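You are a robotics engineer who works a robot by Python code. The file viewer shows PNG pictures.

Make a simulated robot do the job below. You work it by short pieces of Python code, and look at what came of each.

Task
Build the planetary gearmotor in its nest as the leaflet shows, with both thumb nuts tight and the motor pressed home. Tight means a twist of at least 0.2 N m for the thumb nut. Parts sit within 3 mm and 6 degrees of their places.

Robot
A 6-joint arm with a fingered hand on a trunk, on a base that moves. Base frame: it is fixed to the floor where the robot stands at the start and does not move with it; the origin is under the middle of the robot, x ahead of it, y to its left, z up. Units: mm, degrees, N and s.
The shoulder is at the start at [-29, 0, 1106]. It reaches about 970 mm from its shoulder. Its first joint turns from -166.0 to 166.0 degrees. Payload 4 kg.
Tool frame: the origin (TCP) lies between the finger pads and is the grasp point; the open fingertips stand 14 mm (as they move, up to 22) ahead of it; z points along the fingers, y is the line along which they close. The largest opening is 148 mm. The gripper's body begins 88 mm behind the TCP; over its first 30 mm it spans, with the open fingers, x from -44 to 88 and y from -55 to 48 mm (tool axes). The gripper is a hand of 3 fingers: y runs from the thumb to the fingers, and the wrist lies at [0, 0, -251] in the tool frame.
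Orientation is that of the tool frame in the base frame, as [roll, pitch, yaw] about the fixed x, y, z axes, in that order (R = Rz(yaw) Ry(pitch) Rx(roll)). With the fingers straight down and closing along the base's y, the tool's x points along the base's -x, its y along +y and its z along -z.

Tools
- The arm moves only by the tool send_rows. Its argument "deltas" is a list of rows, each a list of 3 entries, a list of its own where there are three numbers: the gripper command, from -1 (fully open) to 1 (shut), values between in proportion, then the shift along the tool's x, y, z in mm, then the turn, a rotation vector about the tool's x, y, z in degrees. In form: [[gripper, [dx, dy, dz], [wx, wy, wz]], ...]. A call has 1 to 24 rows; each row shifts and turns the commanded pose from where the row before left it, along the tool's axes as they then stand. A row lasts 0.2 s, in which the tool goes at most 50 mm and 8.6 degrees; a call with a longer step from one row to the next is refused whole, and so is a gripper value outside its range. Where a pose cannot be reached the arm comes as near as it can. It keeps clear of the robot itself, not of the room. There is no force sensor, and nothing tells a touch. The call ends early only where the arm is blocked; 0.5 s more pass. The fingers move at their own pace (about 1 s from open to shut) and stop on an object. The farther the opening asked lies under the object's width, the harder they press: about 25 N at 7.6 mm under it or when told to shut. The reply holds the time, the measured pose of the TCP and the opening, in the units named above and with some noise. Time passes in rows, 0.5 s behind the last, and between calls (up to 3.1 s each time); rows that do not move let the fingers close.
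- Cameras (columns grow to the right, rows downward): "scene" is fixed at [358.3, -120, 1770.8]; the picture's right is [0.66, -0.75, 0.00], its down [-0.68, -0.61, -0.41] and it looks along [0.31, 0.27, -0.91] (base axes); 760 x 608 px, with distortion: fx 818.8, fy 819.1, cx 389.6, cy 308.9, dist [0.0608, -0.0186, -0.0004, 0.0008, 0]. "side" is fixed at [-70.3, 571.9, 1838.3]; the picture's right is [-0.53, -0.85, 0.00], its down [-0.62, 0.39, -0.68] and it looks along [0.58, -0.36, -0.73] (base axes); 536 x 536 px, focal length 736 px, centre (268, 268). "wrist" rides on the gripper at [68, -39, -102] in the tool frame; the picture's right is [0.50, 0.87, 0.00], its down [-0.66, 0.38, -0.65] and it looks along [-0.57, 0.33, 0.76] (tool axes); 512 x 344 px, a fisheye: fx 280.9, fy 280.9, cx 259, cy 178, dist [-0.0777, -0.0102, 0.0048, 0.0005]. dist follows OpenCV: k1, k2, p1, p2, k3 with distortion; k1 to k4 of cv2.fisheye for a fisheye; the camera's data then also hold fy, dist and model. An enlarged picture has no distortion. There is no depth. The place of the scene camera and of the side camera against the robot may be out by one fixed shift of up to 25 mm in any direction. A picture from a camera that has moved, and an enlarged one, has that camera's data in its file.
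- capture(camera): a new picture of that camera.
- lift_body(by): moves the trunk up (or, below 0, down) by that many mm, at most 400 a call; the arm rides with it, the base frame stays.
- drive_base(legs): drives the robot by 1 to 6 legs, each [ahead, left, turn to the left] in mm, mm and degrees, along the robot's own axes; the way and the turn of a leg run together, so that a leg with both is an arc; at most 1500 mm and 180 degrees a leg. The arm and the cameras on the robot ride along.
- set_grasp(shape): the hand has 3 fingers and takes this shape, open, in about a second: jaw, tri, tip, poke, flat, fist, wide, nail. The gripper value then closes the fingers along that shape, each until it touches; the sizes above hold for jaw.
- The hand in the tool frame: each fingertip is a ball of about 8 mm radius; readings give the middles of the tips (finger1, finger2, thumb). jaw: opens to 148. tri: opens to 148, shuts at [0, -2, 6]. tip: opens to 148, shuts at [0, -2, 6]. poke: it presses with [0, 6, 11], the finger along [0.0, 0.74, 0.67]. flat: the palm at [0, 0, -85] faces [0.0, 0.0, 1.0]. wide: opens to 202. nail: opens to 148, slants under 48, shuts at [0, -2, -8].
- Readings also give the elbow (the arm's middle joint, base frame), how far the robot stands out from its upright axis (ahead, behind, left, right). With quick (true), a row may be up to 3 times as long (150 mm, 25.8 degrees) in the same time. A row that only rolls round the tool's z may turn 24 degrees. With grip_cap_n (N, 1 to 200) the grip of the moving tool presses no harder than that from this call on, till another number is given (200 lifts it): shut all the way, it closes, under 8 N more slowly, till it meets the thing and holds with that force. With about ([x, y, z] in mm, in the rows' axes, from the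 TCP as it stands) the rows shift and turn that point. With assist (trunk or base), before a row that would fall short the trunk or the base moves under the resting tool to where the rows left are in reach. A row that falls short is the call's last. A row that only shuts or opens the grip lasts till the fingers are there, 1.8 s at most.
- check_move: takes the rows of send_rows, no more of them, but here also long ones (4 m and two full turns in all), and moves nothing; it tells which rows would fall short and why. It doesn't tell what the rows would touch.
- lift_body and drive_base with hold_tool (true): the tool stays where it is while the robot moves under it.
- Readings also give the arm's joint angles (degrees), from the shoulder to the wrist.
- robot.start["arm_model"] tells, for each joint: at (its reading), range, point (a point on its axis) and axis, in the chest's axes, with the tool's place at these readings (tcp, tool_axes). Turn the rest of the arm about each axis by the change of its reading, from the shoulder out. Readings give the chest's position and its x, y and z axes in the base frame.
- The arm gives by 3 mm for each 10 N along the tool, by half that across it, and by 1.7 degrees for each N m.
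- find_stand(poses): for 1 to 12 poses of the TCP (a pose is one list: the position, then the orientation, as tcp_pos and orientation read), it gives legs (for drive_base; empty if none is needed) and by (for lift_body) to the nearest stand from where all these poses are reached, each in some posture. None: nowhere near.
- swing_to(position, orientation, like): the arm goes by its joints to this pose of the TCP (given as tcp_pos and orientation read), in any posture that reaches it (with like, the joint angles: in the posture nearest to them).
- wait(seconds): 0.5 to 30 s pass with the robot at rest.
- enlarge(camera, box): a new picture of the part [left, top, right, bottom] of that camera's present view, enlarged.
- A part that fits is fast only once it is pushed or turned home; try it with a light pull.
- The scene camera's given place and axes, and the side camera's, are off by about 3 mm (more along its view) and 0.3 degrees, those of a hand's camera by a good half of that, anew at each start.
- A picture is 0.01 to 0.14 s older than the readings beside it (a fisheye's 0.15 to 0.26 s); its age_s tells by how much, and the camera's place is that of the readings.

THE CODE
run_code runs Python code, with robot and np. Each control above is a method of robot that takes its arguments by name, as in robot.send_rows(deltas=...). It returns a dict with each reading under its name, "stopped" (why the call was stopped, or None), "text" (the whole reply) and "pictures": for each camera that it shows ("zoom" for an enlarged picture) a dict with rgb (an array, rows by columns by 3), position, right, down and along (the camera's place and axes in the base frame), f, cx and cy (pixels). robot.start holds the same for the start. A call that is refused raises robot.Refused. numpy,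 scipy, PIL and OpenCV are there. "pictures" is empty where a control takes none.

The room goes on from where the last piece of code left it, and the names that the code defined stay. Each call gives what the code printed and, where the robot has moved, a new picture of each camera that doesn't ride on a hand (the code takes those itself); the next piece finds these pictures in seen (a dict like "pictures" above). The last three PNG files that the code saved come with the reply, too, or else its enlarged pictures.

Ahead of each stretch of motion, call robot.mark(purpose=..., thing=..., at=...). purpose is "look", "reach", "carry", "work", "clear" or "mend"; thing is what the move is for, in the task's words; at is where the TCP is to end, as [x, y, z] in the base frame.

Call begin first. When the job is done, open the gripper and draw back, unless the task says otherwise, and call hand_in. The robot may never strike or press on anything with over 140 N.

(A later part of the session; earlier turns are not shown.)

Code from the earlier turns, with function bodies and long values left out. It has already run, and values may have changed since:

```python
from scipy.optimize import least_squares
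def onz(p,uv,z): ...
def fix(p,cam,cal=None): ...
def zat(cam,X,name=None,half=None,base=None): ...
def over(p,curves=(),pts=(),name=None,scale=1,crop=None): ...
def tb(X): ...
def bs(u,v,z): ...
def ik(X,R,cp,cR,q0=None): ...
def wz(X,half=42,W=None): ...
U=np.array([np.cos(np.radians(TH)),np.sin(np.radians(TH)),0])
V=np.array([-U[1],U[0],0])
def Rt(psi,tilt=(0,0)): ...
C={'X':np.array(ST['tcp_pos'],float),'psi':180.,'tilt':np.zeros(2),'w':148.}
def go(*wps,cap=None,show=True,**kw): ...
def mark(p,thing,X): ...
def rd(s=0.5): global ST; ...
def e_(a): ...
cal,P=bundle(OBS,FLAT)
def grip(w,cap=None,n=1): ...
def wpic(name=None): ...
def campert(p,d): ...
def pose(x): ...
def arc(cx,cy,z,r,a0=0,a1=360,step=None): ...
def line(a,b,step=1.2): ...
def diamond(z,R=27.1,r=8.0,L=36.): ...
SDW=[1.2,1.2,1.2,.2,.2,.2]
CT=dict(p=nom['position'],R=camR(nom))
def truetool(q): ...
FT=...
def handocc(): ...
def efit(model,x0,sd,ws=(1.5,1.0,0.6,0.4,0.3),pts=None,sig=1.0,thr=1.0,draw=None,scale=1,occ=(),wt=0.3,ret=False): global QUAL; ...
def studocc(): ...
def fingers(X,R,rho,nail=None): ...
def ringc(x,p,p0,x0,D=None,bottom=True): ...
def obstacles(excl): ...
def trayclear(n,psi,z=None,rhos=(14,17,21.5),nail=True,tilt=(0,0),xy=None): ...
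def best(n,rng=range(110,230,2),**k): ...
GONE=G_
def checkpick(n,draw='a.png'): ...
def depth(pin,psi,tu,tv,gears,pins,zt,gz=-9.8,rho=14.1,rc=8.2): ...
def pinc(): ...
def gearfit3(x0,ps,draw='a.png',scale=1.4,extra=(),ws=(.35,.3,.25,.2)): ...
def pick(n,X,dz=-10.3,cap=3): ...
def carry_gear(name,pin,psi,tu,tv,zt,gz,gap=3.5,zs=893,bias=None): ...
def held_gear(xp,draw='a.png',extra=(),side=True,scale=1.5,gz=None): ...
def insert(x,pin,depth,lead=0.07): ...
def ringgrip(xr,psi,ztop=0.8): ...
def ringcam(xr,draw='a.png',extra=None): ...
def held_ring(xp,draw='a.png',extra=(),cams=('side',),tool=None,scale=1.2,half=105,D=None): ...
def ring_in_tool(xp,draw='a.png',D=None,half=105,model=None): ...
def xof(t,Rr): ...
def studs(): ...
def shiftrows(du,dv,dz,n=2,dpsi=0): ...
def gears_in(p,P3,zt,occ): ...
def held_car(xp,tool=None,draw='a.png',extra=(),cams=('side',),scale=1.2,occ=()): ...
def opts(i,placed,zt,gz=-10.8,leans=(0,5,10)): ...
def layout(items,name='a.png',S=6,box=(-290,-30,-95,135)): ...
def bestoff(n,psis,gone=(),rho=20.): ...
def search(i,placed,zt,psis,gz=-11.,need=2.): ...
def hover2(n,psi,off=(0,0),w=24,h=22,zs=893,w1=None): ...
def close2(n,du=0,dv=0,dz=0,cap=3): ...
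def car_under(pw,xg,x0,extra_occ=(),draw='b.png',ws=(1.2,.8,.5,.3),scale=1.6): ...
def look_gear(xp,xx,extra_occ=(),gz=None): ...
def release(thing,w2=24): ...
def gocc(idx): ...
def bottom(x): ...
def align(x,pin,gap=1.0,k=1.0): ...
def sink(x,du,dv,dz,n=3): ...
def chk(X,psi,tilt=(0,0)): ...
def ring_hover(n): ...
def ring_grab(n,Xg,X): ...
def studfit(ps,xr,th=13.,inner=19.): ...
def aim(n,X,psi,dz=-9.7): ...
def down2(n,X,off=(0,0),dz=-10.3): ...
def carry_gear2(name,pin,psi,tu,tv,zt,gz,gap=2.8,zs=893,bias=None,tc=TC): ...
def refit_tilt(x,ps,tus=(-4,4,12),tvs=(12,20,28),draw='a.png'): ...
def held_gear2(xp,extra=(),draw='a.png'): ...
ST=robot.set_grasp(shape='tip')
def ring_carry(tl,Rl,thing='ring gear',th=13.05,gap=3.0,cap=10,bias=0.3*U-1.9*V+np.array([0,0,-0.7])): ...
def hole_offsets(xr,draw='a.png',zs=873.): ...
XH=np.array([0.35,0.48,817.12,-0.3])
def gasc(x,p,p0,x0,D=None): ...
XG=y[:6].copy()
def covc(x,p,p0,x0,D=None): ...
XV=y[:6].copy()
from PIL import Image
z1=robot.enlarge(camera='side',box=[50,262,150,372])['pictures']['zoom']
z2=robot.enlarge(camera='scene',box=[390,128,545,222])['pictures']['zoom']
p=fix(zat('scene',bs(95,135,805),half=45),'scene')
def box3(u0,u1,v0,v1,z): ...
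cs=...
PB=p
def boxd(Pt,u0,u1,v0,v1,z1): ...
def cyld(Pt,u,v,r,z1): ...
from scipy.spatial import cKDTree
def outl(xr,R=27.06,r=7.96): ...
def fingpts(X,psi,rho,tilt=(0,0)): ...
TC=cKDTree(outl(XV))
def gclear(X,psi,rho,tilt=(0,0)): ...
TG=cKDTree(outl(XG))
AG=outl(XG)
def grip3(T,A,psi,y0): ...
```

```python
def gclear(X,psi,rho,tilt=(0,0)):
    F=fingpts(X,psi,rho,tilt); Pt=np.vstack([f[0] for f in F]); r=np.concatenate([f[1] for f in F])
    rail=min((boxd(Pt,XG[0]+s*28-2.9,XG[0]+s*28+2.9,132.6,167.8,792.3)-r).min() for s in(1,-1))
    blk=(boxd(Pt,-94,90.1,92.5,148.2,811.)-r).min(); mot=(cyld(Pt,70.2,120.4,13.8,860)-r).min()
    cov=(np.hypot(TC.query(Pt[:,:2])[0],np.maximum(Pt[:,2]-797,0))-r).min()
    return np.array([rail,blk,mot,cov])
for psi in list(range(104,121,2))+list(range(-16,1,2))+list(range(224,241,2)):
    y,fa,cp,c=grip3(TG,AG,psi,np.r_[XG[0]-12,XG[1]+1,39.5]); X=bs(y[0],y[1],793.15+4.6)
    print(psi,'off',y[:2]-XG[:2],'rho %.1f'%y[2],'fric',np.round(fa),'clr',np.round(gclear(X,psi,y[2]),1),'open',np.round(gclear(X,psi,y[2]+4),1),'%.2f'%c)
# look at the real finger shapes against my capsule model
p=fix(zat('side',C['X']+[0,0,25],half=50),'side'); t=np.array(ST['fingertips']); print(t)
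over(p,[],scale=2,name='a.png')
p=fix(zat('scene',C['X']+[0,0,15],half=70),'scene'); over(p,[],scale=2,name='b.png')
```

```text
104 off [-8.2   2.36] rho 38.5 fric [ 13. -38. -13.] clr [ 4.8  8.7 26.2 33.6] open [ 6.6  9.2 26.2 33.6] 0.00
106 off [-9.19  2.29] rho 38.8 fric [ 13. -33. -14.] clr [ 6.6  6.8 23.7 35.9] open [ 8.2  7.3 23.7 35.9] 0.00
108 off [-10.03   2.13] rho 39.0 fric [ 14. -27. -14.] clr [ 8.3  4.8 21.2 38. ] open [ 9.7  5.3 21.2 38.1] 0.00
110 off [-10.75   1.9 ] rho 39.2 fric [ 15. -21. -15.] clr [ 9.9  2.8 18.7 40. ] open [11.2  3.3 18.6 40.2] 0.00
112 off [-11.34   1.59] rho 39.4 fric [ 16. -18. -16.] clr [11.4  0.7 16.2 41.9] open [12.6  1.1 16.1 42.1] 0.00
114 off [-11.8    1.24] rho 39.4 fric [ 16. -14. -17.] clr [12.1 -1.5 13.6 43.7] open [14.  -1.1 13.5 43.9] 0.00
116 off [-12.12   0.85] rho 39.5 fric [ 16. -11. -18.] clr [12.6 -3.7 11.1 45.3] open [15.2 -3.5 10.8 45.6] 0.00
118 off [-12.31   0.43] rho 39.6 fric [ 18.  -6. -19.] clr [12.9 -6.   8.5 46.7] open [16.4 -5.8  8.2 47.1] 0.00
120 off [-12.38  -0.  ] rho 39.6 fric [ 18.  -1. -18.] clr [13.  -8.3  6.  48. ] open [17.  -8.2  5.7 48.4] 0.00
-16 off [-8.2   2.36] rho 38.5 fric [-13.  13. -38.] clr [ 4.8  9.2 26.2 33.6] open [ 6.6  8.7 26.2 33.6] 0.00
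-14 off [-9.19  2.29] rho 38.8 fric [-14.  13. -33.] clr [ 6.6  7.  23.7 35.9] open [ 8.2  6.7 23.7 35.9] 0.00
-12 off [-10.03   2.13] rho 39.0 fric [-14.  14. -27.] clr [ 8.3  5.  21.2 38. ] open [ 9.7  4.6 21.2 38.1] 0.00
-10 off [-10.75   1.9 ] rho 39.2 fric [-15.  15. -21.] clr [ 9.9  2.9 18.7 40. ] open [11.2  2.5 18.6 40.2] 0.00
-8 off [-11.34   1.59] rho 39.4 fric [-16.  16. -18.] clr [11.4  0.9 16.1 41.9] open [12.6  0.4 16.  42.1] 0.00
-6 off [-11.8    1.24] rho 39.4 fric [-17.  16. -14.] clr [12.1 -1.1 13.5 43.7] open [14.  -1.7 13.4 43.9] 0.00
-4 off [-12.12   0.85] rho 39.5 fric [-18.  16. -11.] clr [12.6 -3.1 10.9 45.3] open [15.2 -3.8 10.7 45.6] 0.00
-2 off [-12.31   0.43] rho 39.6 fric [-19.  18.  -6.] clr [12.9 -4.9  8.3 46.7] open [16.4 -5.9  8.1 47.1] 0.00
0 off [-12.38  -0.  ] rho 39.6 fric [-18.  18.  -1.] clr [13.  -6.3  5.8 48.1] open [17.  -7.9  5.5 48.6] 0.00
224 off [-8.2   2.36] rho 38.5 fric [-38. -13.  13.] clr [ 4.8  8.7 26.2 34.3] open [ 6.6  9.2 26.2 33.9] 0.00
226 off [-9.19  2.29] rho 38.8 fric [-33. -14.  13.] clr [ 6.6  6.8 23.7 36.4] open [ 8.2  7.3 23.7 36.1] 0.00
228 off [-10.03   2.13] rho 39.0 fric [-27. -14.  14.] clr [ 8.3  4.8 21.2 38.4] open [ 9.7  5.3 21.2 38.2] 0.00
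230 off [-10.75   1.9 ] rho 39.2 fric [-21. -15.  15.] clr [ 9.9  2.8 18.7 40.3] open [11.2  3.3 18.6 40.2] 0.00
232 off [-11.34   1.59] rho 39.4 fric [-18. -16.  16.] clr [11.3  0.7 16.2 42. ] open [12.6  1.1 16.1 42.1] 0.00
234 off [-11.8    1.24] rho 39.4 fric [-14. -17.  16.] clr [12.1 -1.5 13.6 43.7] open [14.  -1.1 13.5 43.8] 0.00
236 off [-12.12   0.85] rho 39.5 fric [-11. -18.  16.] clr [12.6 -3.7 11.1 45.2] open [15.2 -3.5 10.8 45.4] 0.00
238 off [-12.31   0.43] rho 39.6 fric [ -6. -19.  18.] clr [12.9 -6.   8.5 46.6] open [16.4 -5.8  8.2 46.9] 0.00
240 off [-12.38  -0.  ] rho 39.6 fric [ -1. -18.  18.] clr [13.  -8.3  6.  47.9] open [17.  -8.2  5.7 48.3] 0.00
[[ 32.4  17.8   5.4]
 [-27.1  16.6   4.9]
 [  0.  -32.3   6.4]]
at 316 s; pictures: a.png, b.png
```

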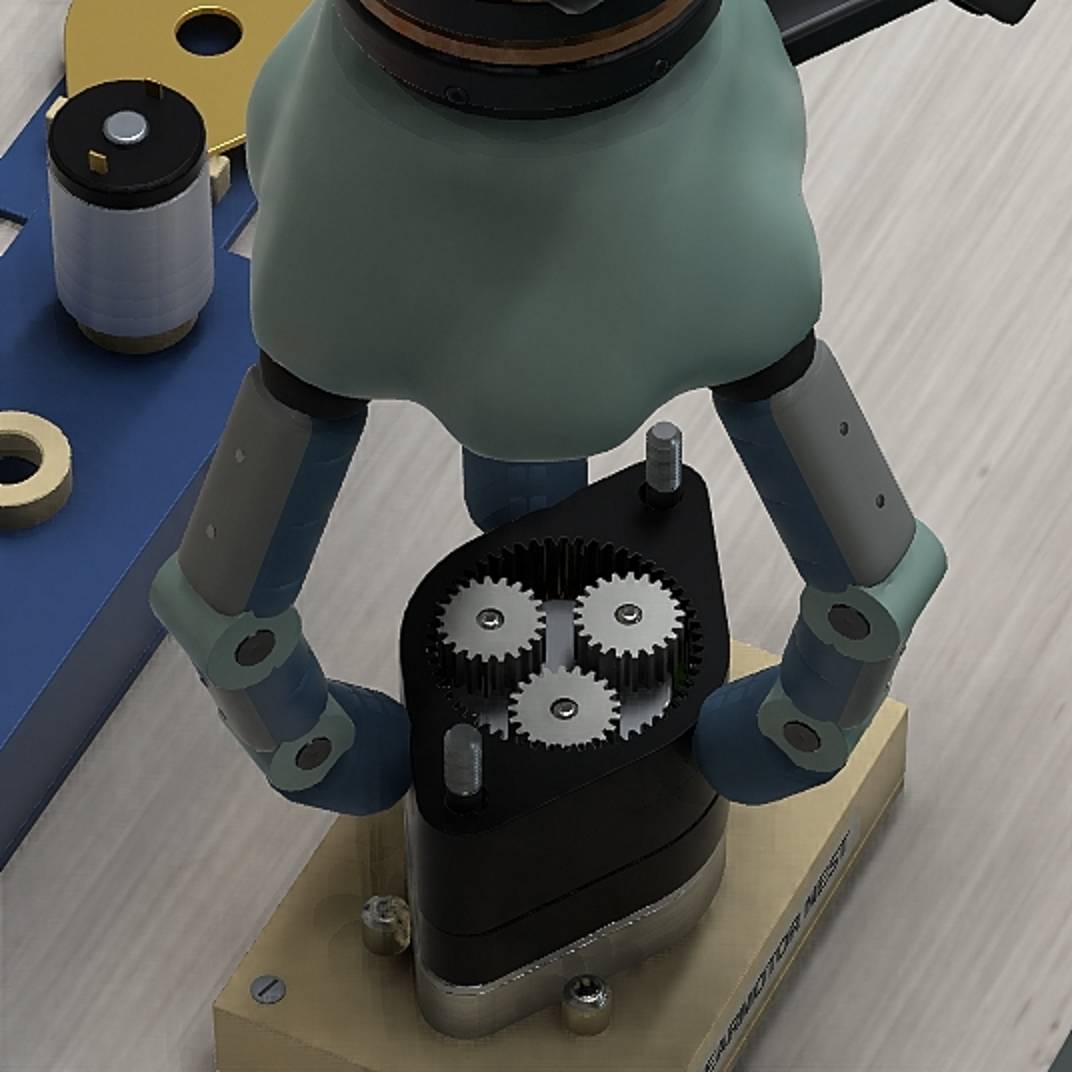

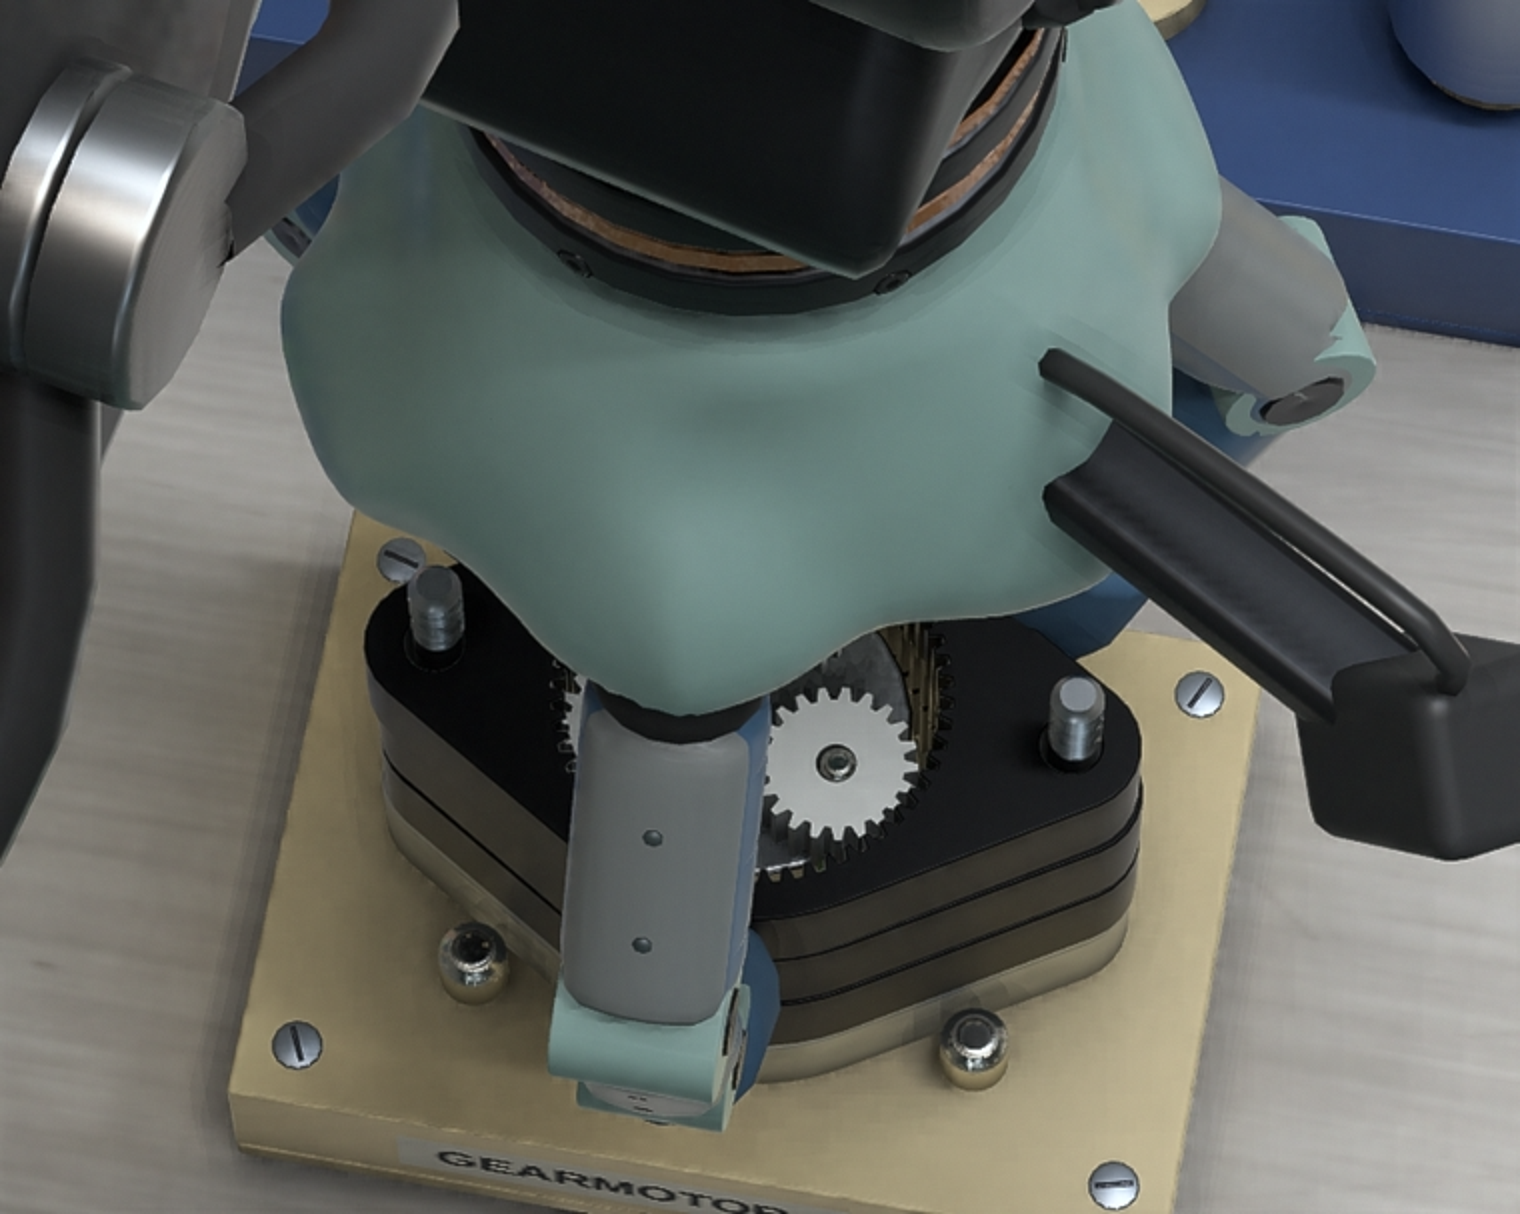

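```python
for psi in (230,110):
    chk(bs(XG[0]-10.75,XG[1]+1.9,797.5),psi)
print(ST['joint angles'])
am=robot.start['arm_model']; print(am.keys() if hasattr(am,'keys') else am)
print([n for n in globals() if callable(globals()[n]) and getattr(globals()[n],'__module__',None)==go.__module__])
print(str(am)[:1500])
```

```text
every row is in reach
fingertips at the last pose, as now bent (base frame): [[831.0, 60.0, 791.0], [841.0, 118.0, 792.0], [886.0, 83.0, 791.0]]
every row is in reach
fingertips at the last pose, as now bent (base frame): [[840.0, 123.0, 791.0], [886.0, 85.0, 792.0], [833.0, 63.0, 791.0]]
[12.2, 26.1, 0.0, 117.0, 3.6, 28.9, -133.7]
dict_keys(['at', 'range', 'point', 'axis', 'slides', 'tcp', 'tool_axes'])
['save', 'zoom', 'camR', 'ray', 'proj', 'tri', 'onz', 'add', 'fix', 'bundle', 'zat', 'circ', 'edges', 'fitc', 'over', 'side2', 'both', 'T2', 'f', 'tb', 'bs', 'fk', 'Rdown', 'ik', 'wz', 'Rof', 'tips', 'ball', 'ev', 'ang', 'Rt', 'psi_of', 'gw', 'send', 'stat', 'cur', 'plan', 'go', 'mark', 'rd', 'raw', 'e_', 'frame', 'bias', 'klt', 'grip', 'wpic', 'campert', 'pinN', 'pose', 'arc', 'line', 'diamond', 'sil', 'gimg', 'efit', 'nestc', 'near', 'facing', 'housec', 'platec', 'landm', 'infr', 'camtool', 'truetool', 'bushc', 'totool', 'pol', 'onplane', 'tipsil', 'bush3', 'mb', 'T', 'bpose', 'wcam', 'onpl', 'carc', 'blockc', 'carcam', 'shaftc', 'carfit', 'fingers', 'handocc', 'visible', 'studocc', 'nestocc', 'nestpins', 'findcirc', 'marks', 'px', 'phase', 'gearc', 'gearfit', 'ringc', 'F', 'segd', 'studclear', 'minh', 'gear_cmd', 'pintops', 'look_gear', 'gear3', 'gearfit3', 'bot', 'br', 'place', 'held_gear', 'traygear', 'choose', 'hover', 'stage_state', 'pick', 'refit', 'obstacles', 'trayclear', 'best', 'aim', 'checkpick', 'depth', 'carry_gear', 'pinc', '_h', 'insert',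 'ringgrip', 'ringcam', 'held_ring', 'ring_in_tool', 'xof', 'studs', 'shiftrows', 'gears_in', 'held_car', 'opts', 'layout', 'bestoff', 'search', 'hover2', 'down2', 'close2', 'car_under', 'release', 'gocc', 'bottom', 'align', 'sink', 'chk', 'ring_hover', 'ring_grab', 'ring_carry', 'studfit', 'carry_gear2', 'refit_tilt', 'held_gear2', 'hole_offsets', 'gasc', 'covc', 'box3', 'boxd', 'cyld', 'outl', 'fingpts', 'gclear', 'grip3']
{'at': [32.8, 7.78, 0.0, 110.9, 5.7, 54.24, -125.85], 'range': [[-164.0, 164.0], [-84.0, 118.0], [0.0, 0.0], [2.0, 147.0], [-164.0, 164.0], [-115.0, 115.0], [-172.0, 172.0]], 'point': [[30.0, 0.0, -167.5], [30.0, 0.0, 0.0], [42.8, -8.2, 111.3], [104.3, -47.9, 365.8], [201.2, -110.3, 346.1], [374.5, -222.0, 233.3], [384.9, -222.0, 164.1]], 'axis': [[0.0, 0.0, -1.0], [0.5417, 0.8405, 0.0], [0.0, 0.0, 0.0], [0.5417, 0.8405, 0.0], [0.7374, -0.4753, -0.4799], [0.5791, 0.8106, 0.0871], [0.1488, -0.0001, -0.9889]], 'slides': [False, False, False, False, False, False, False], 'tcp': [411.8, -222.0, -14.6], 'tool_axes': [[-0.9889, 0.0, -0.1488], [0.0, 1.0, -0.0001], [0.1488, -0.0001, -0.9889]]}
at 316 s; pictures: scene, side
```

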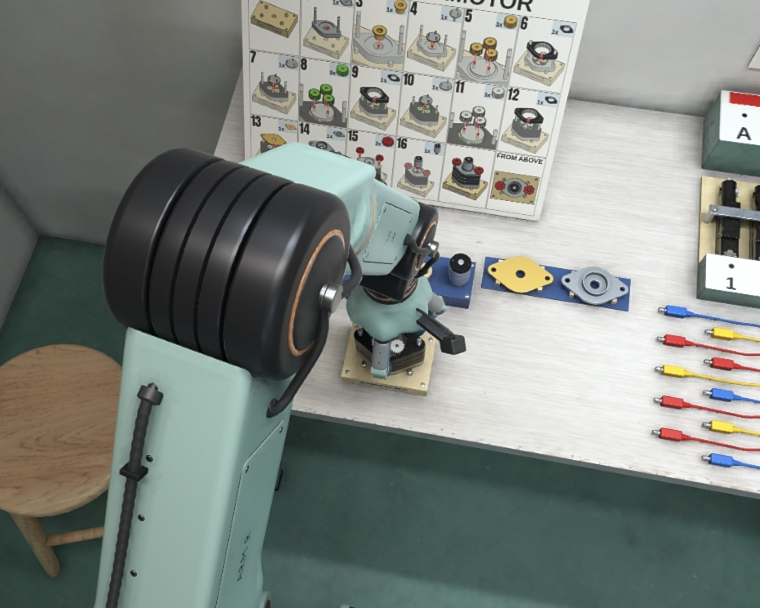

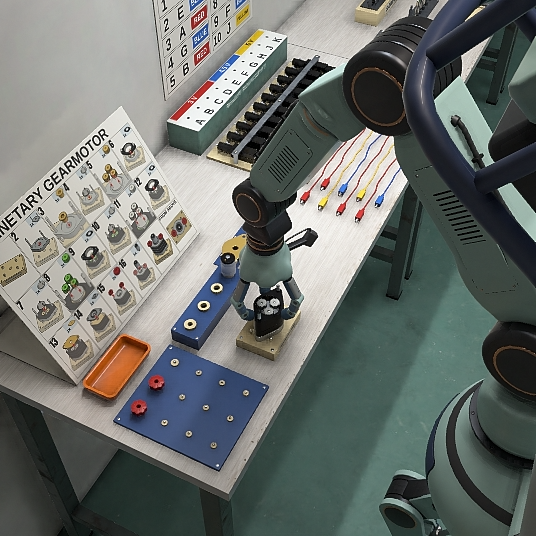

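```python
cp=np.array(ST['chest position']); cR=np.array(ST['chest axes']).T
def q_at(X,psi): return ik(X,Rt(psi),cp,cR,ST['joint angles'])
print(q_at(C['X'],C['psi']))
for nm,X,psi in [('gasket',bs(140.4,152.1,797.5),230),('gasket',bs(140.4,152.1,900),230),('cover',bs(249.4,150.2,800),210),('nest',bs(-10,2,870),230),('motor',bs(70,120,850),210),('nut1',bs(-250,113,805),210),('nut2',bs(-196,113,805),210),('studL',bs(-36,0,875),210),('studR',bs(36,0,875),210)]: print(nm,q_at(X,psi))
```

```text
(array([  12.42,   25.96,    0.  ,  117.32,    3.86,   28.43, -133.92]), np.float64(1.7031876547734359e-13))
gasket (array([  22.36,   52.28,    0.  ,   73.27,    4.47,   46.62, -163.98]), np.float64(1.3661745446233083e-12))
gasket (array([  22.9 ,   42.72,    0.  ,   73.57,    4.01,   55.9 , -163.71]), np.float64(1.7969023597090098e-13))
cover (array([  31.18,   59.91,    0.  ,   57.26,    5.35,   55.62, -152.71]), np.float64(2.93081914158123e-13))
nest (array([  11.22,   23.68,    0.  ,  118.29,    3.35,   29.69, -152.8 ]), np.float64(1.8578754064657228e-13))
motor (array([  17.13,   39.9 ,    0.  ,   88.81,    3.67,   43.17, -138.42]), np.float64(3.079689110507009e-10))
nut1 (array([ -15.82,   44.26,    0.  ,   89.14,   -3.73,   38.44, -100.2 ]), np.float64(3.235441427834399e-10))
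nut2 (array([ -10.46,   42.63,    0.  ,   92.48,   -2.59,   36.5 , -106.35]), np.float64(8.636064716974275e-12))
studL (array([   7.81,   22.42,    0.  ,  119.37,    2.34,   29.76, -128.53]), np.float64(2.605050095385424e-13))
studR (array([  17.25,   24.03,    0.  ,  116.61,    4.88,   31.28, -140.02]), np.float64(4.772798701722142e-14))
at 316 s; pictures: none, as the robot has not moved
```

```python
PSG=230.5
yG,fa,cp_,c=grip3(TG,AG,PSG,np.r_[XG[0]-12,XG[1]+1,39.5]); XGg=bs(yG[0],yG[1],797.4); print(yG,fa)
mark('clear','ring gear',np.r_[C['X'][:2],900])
grip(68,cap=10)
mark('reach','gasket',XGg)
Xh=XGg+1.5*U+4.5*V
go({'z':903,'v':20,'r':18},{'X':np.r_[Xh[:2],903],'psi':PSG,'w':69,'v':42,'r':38},{'X':Xh+[0,0,24],'v':20},show=False); rd(0.5)
GONE.add('r3') if hasattr(GONE,'add') else GONE.append('r3')
W=wpic('c.png')
ps=[fix(zat(c,bs(0,0,850),half=h),c) for c,h in(('scene',45),('side',34))]
x0=np.r_[XH[0],XH[1],857.5,XH[3],0,0]
x=efit(lambda x:[(p,ringc(x,p,p,x0)) for p in ps],x0,[2,2,2,2,2,2],ws=(1.5,1,.6,.4,.3),occ=studocc()+handocc(),draw='a.png',scale=1.3); print('ring3',x,QUAL); R3=x
```

```text
[140.21 152.04  39.25] [-21.59 -16.34  17.11]
t=317.2 tb=[ -1.22   4.78 856.2 ] psi=209.7 err(uvz)=[-1.49 -0.59 -0.06] rot=[-0.17 -0.1   0.22] w=68.3 q6=-133.9 tips=[[37.2, 21.7, 5.6], [-35.5, 20.2, 5.7], [-0.7, -41.5, 6.2]]
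t=320.5 tb=[140.48 155.21 820.5 ] psi=230.5 err(uvz)=[-1.23 -1.33 -0.9 ] rot=[ 0.17 -0.27 -0.02] w=68.1 q6=-164.2 tips=[[37.2, 21.7, 5.6], [-36.7, 21.1, 6.4], [-0.7, -41.5, 6.2]]
ring3 [  0.32   0.41 856.99   0.33  -0.08  -0.05] [(208, 0.12), (197, 0.77)]
at 321 s; pictures: scene, side, c.png, a.png
```

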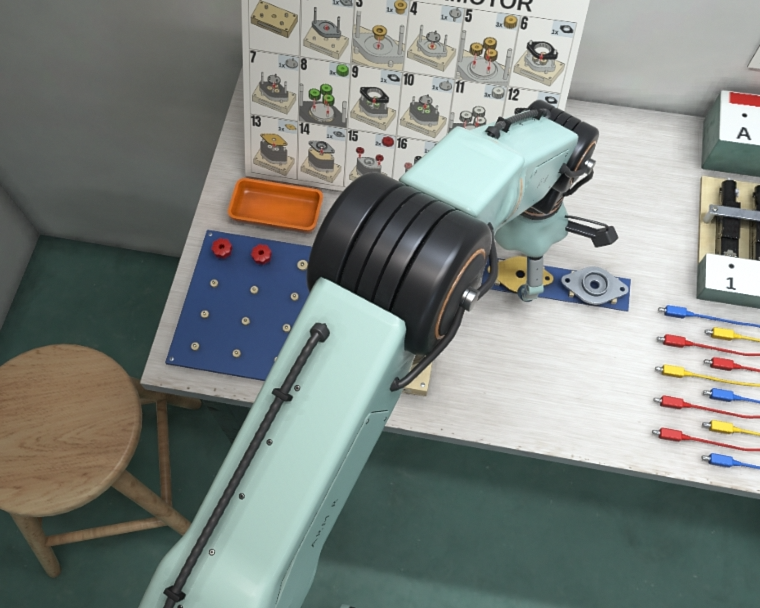

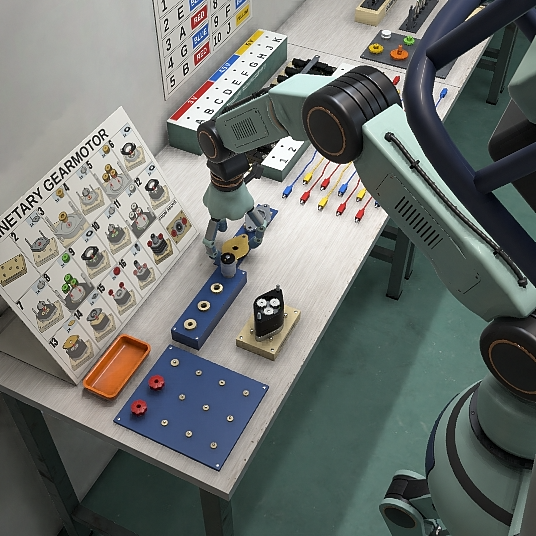

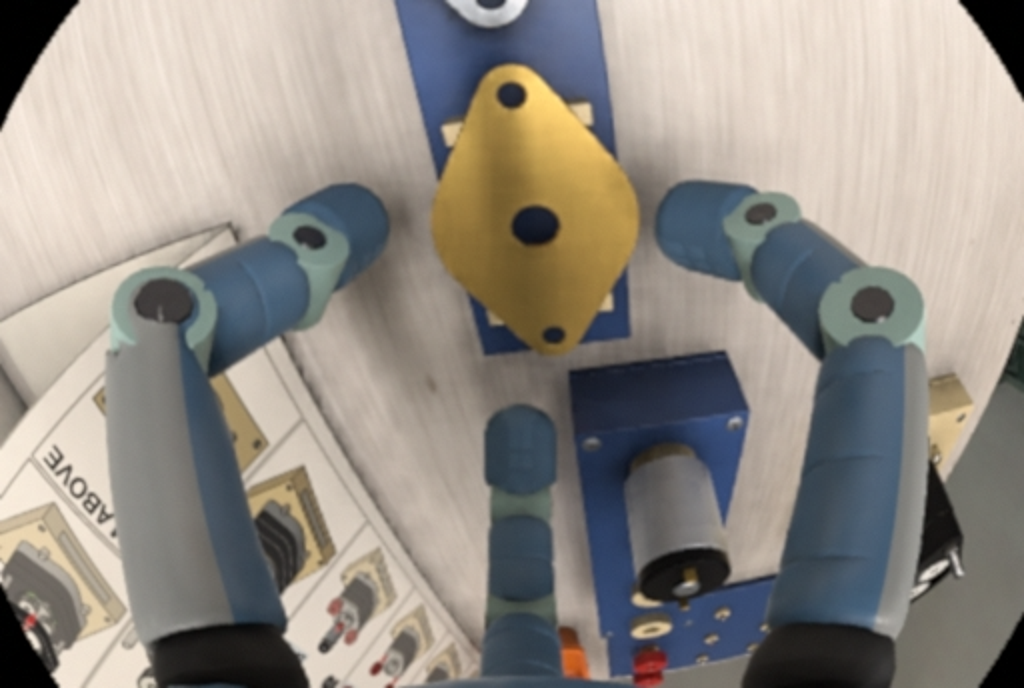

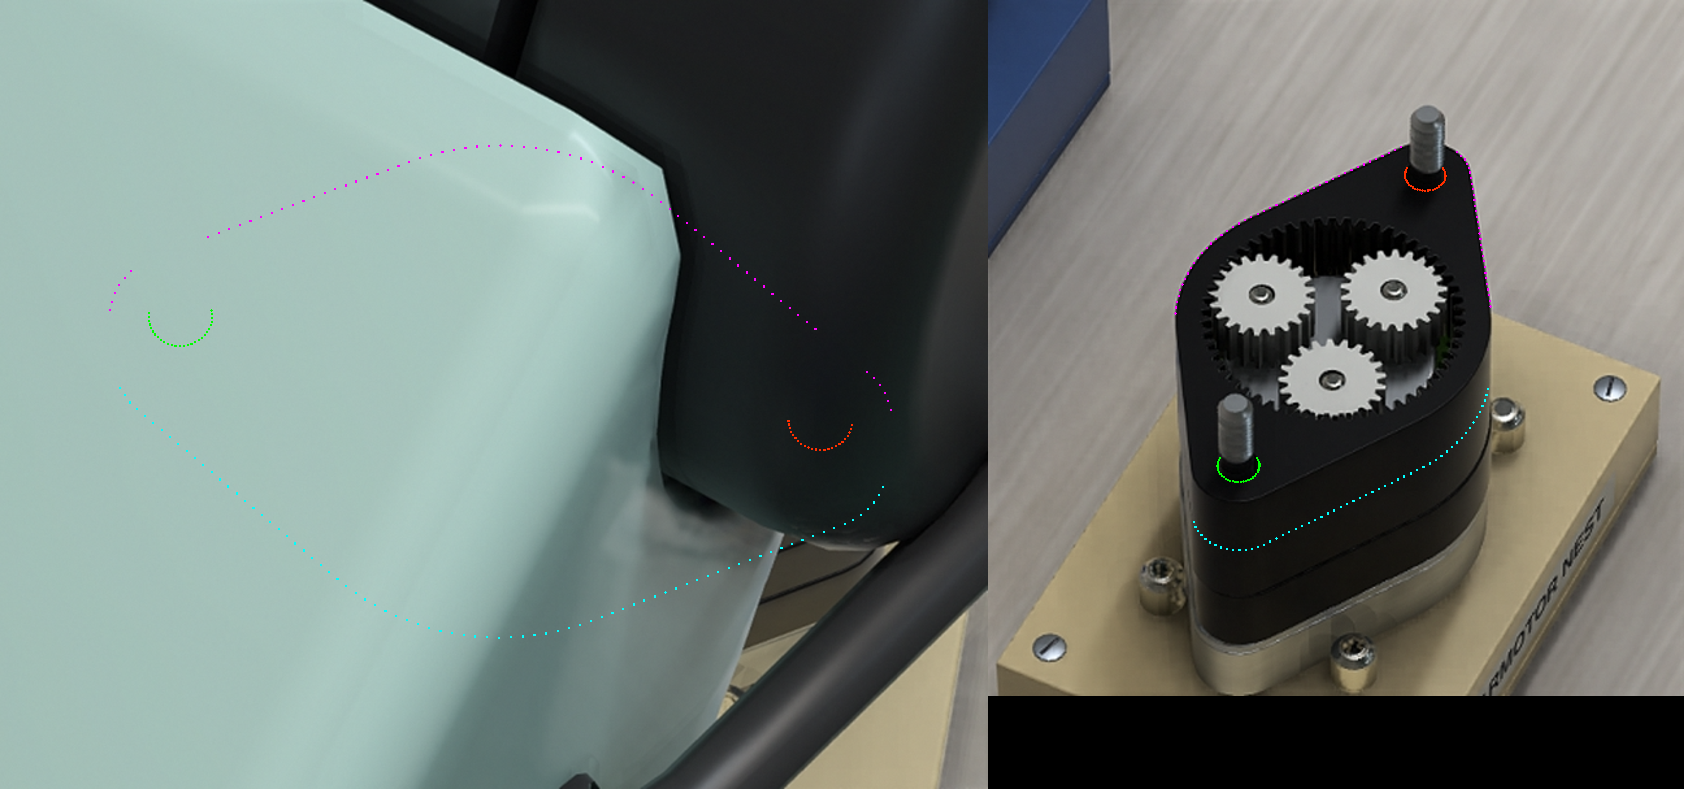

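```python
def partcam(xr,model,D=None,draw='a.png',half=105):
    W=wpic(); P0=fix(W,'wrist'); x0=np.r_[xr[:4],0,0]; pw=fix(wz(bs(*xr[:3]),half,W),'wrist')
    def m(d):
        q=campert(pw,d); return [(q,model(x0,q,pw,x0,D))]
    d=efit(m,np.zeros(6),SDW,ws=(3,2,1.4,1,.6,.4,.3),occ=handocc(),draw=draw,scale=1.3); print('cam',d,QUAL)
    return truetool(campert(P0,d))
X,R=partcam(XG,gasc)
tl,Rl=ring_in_tool(XG,draw='b.png',model=gasc)
p=fix(zat('side',bs(*XG[:3]),half=44),'side'); over(p,gasc(np.r_[XG[:4],0,0],p,p,np.r_[XG[:4],0,0]),scale=2,name='c.png')
print('target',tb(XGg), 'tl at target',Rt(PSG).T@(bs(*XG[:3])-XGg))
```

```text
cam [-0.68 -1.26 -0.18 -0.15 -0.04 -0.03] [(160, 0.78)]
true TCP [143.32 153.88 820.78] minus command [ 1.61 -2.65 -0.62] rot [ 0.02 -0.41 -0.09]
wrist-only [150.01 151.53 794.11   0.09  -0.15   0.36] [(160, 0.76)] in tool [ 8.15 -2.   27.08]
target [140.21 152.04 797.4 ] tl at target [ 9.57 -5.52  3.49]
at 321 s; pictures: a.png, b.png, c.png
```

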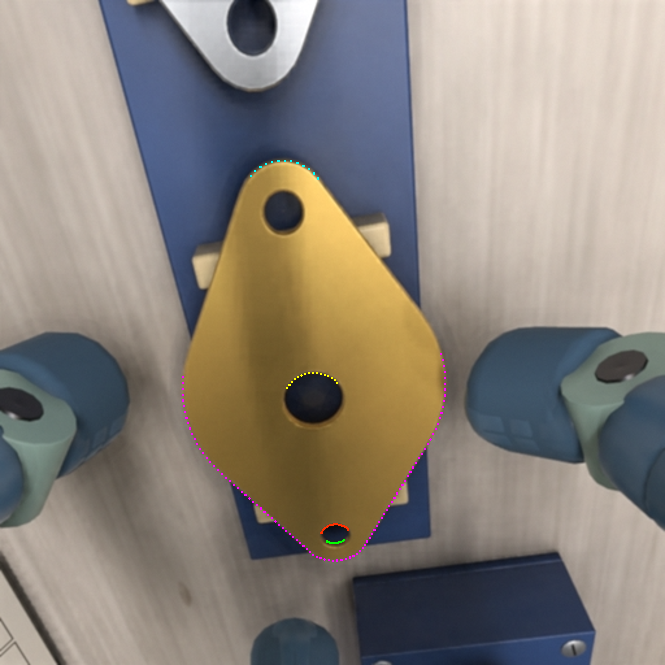

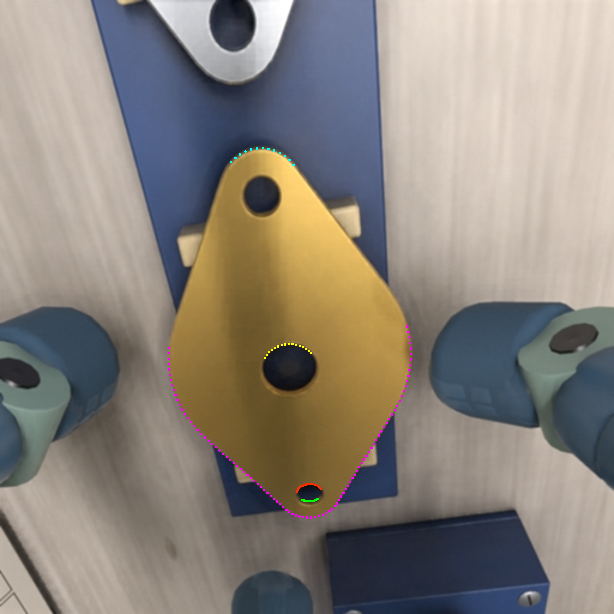

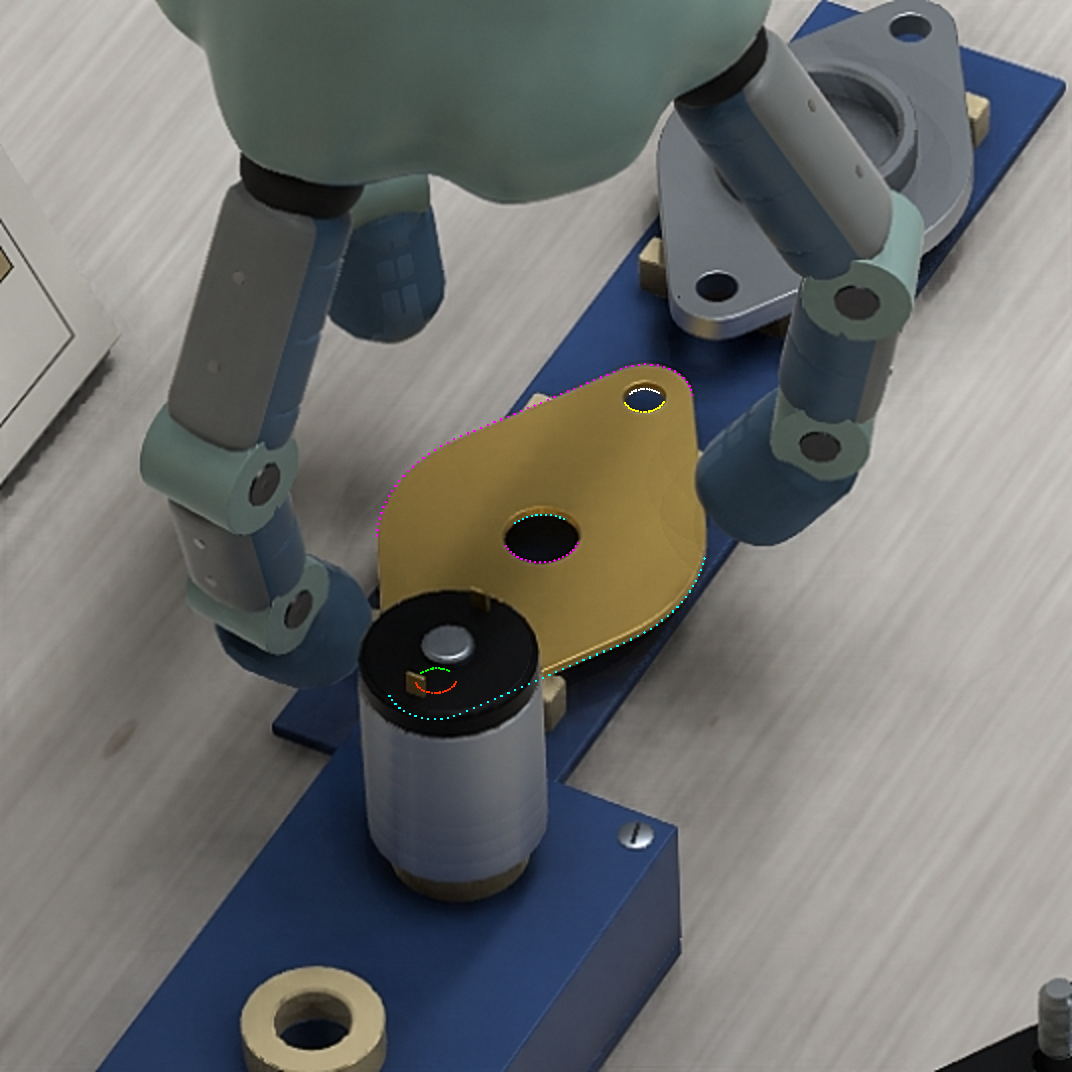

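```python
tiltG=(0.5*V)[:2]
Xt=C['X']-2.6*U-2.2*V+[0,0,-23.4]
go({'X':Xt+[0,0,12]+0.8*V,'tilt':tiltG,'v':8,'r':3},{'X':Xt+[0,0,3],'v':6,'r':1},{'X':Xt,'v':2.5,'w':66},show=False); rd(0.5)
X,R=partcam(XG,gasc)
tl,Rl=ring_in_tool(XG,draw='b.png',model=gasc)
print(gclear(X,PSG,43))
p=fix(zat('side',bs(*XG[:3]),half=44),'side'); over(p,gasc(np.r_[XG[:4],0,0],p,p,np.r_[XG[:4],0,0]),scale=2,name='c.png'); W=wpic('b.png')
```

```text
t=322.8 tb=[138.81 153.42 798.  ] psi=230.4 err(uvz)=[-0.3  -0.92  0.  ] rot=[ 0.18 -0.13 -0.12] w=65.9 q6=-164.6 tips=[[34.9, 20.8, 5.8], [-34.2, 19.4, 6.5], [-0.4, -41.9, 6.0]]
cam [-0.91 -2.42 -1.27 -0.18 -0.13 -0.1 ] [(180, 0.75)]
true TCP [141.15 152.56 797.4 ] minus command [ 2.04 -1.77 -0.6 ] rot [ 0.03 -0.46 -0.16]
wrist-only [149.05 152.16 795.36   0.09  -0.45   0.34] [(185, 0.75)] in tool [ 9.11 -4.57  3.56]
[11.53  3.28 18.72 40.27]
at 323 s; pictures: scene, side, a.png, c.png, b.png
```

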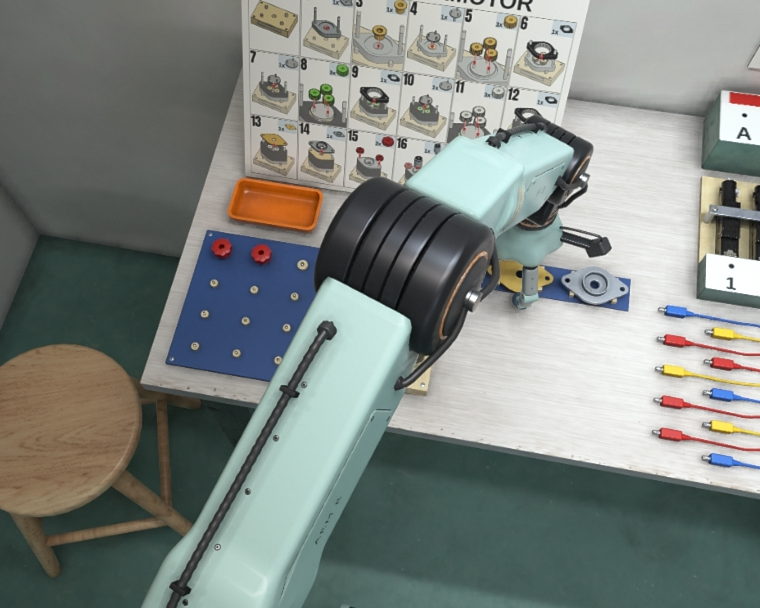

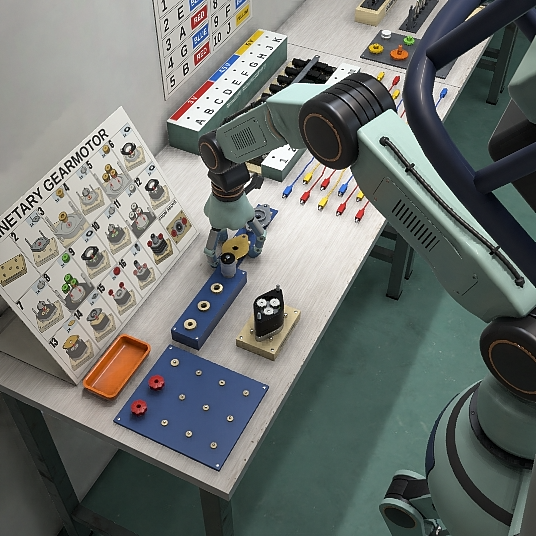

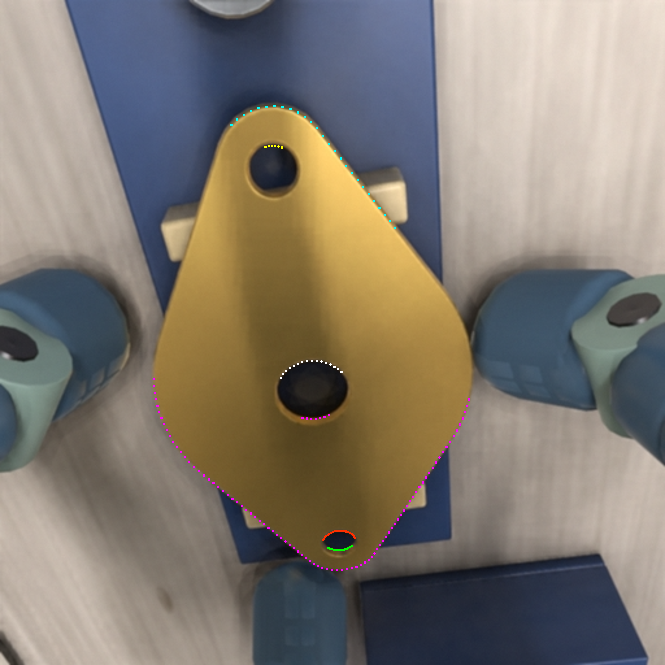

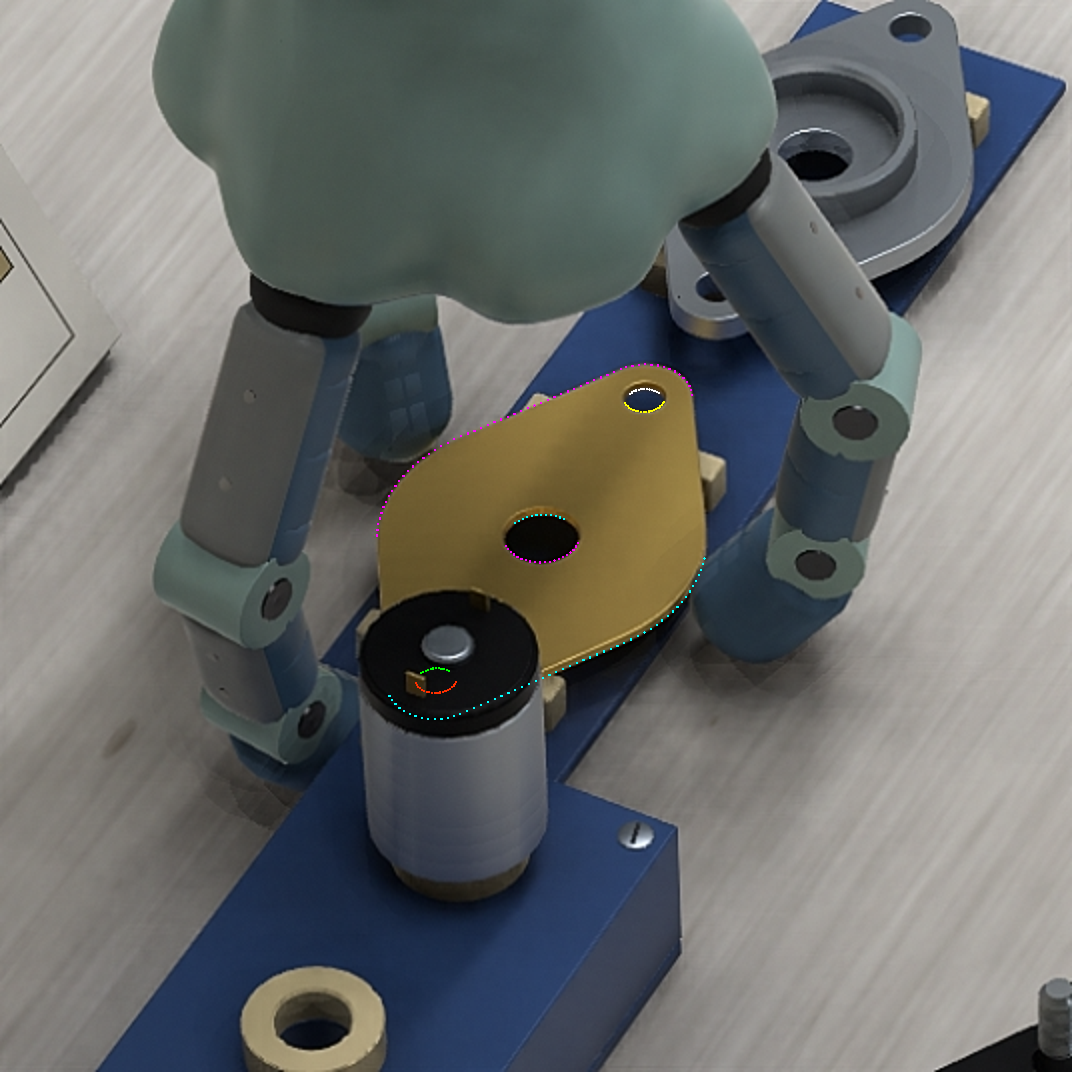

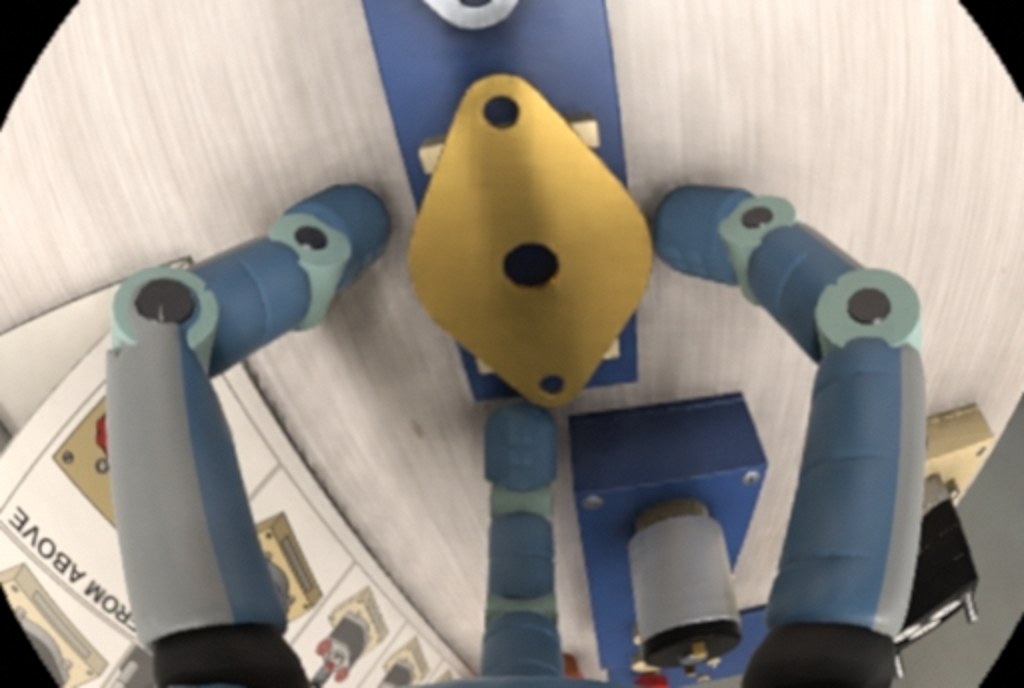

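```python
grip(51,cap=2.5)
tl,Rl=ring_in_tool(XG,draw='a.png',model=gasc); print(xof(C['X']+Rt(C['psi'],C['tilt'])@tl,Rt(C['psi'],C['tilt'])@Rl))
p=fix(zat('side',bs(*XG[:3]),half=44),'side'); over(p,gasc(np.r_[XG[:4],0,0],p,p,np.r_[XG[:4],0,0]),scale=2,name='c.png')
```

```text
t=323.9 tb=[138.81 153.42 797.9 ] psi=230.4 err(uvz)=[-0.3  -0.92 -0.1 ] rot=[ 0.18 -0.13 -0.12] w=59.4 q6=-164.6 tips=[[33.4, 18.4, 6.5], [-31.3, 17.5, 6.3], [-0.2, -37.6, 6.8]]
wrist-only [148.2  153.35 795.5    0.99  -0.54   0.18] [(183, 0.76)] in tool [ 7.61 -4.94  3.33]
[148.1  153.31 794.59   1.05  -0.55   0.4 ]
at 324 s; pictures: scene, side, a.png, c.png
```

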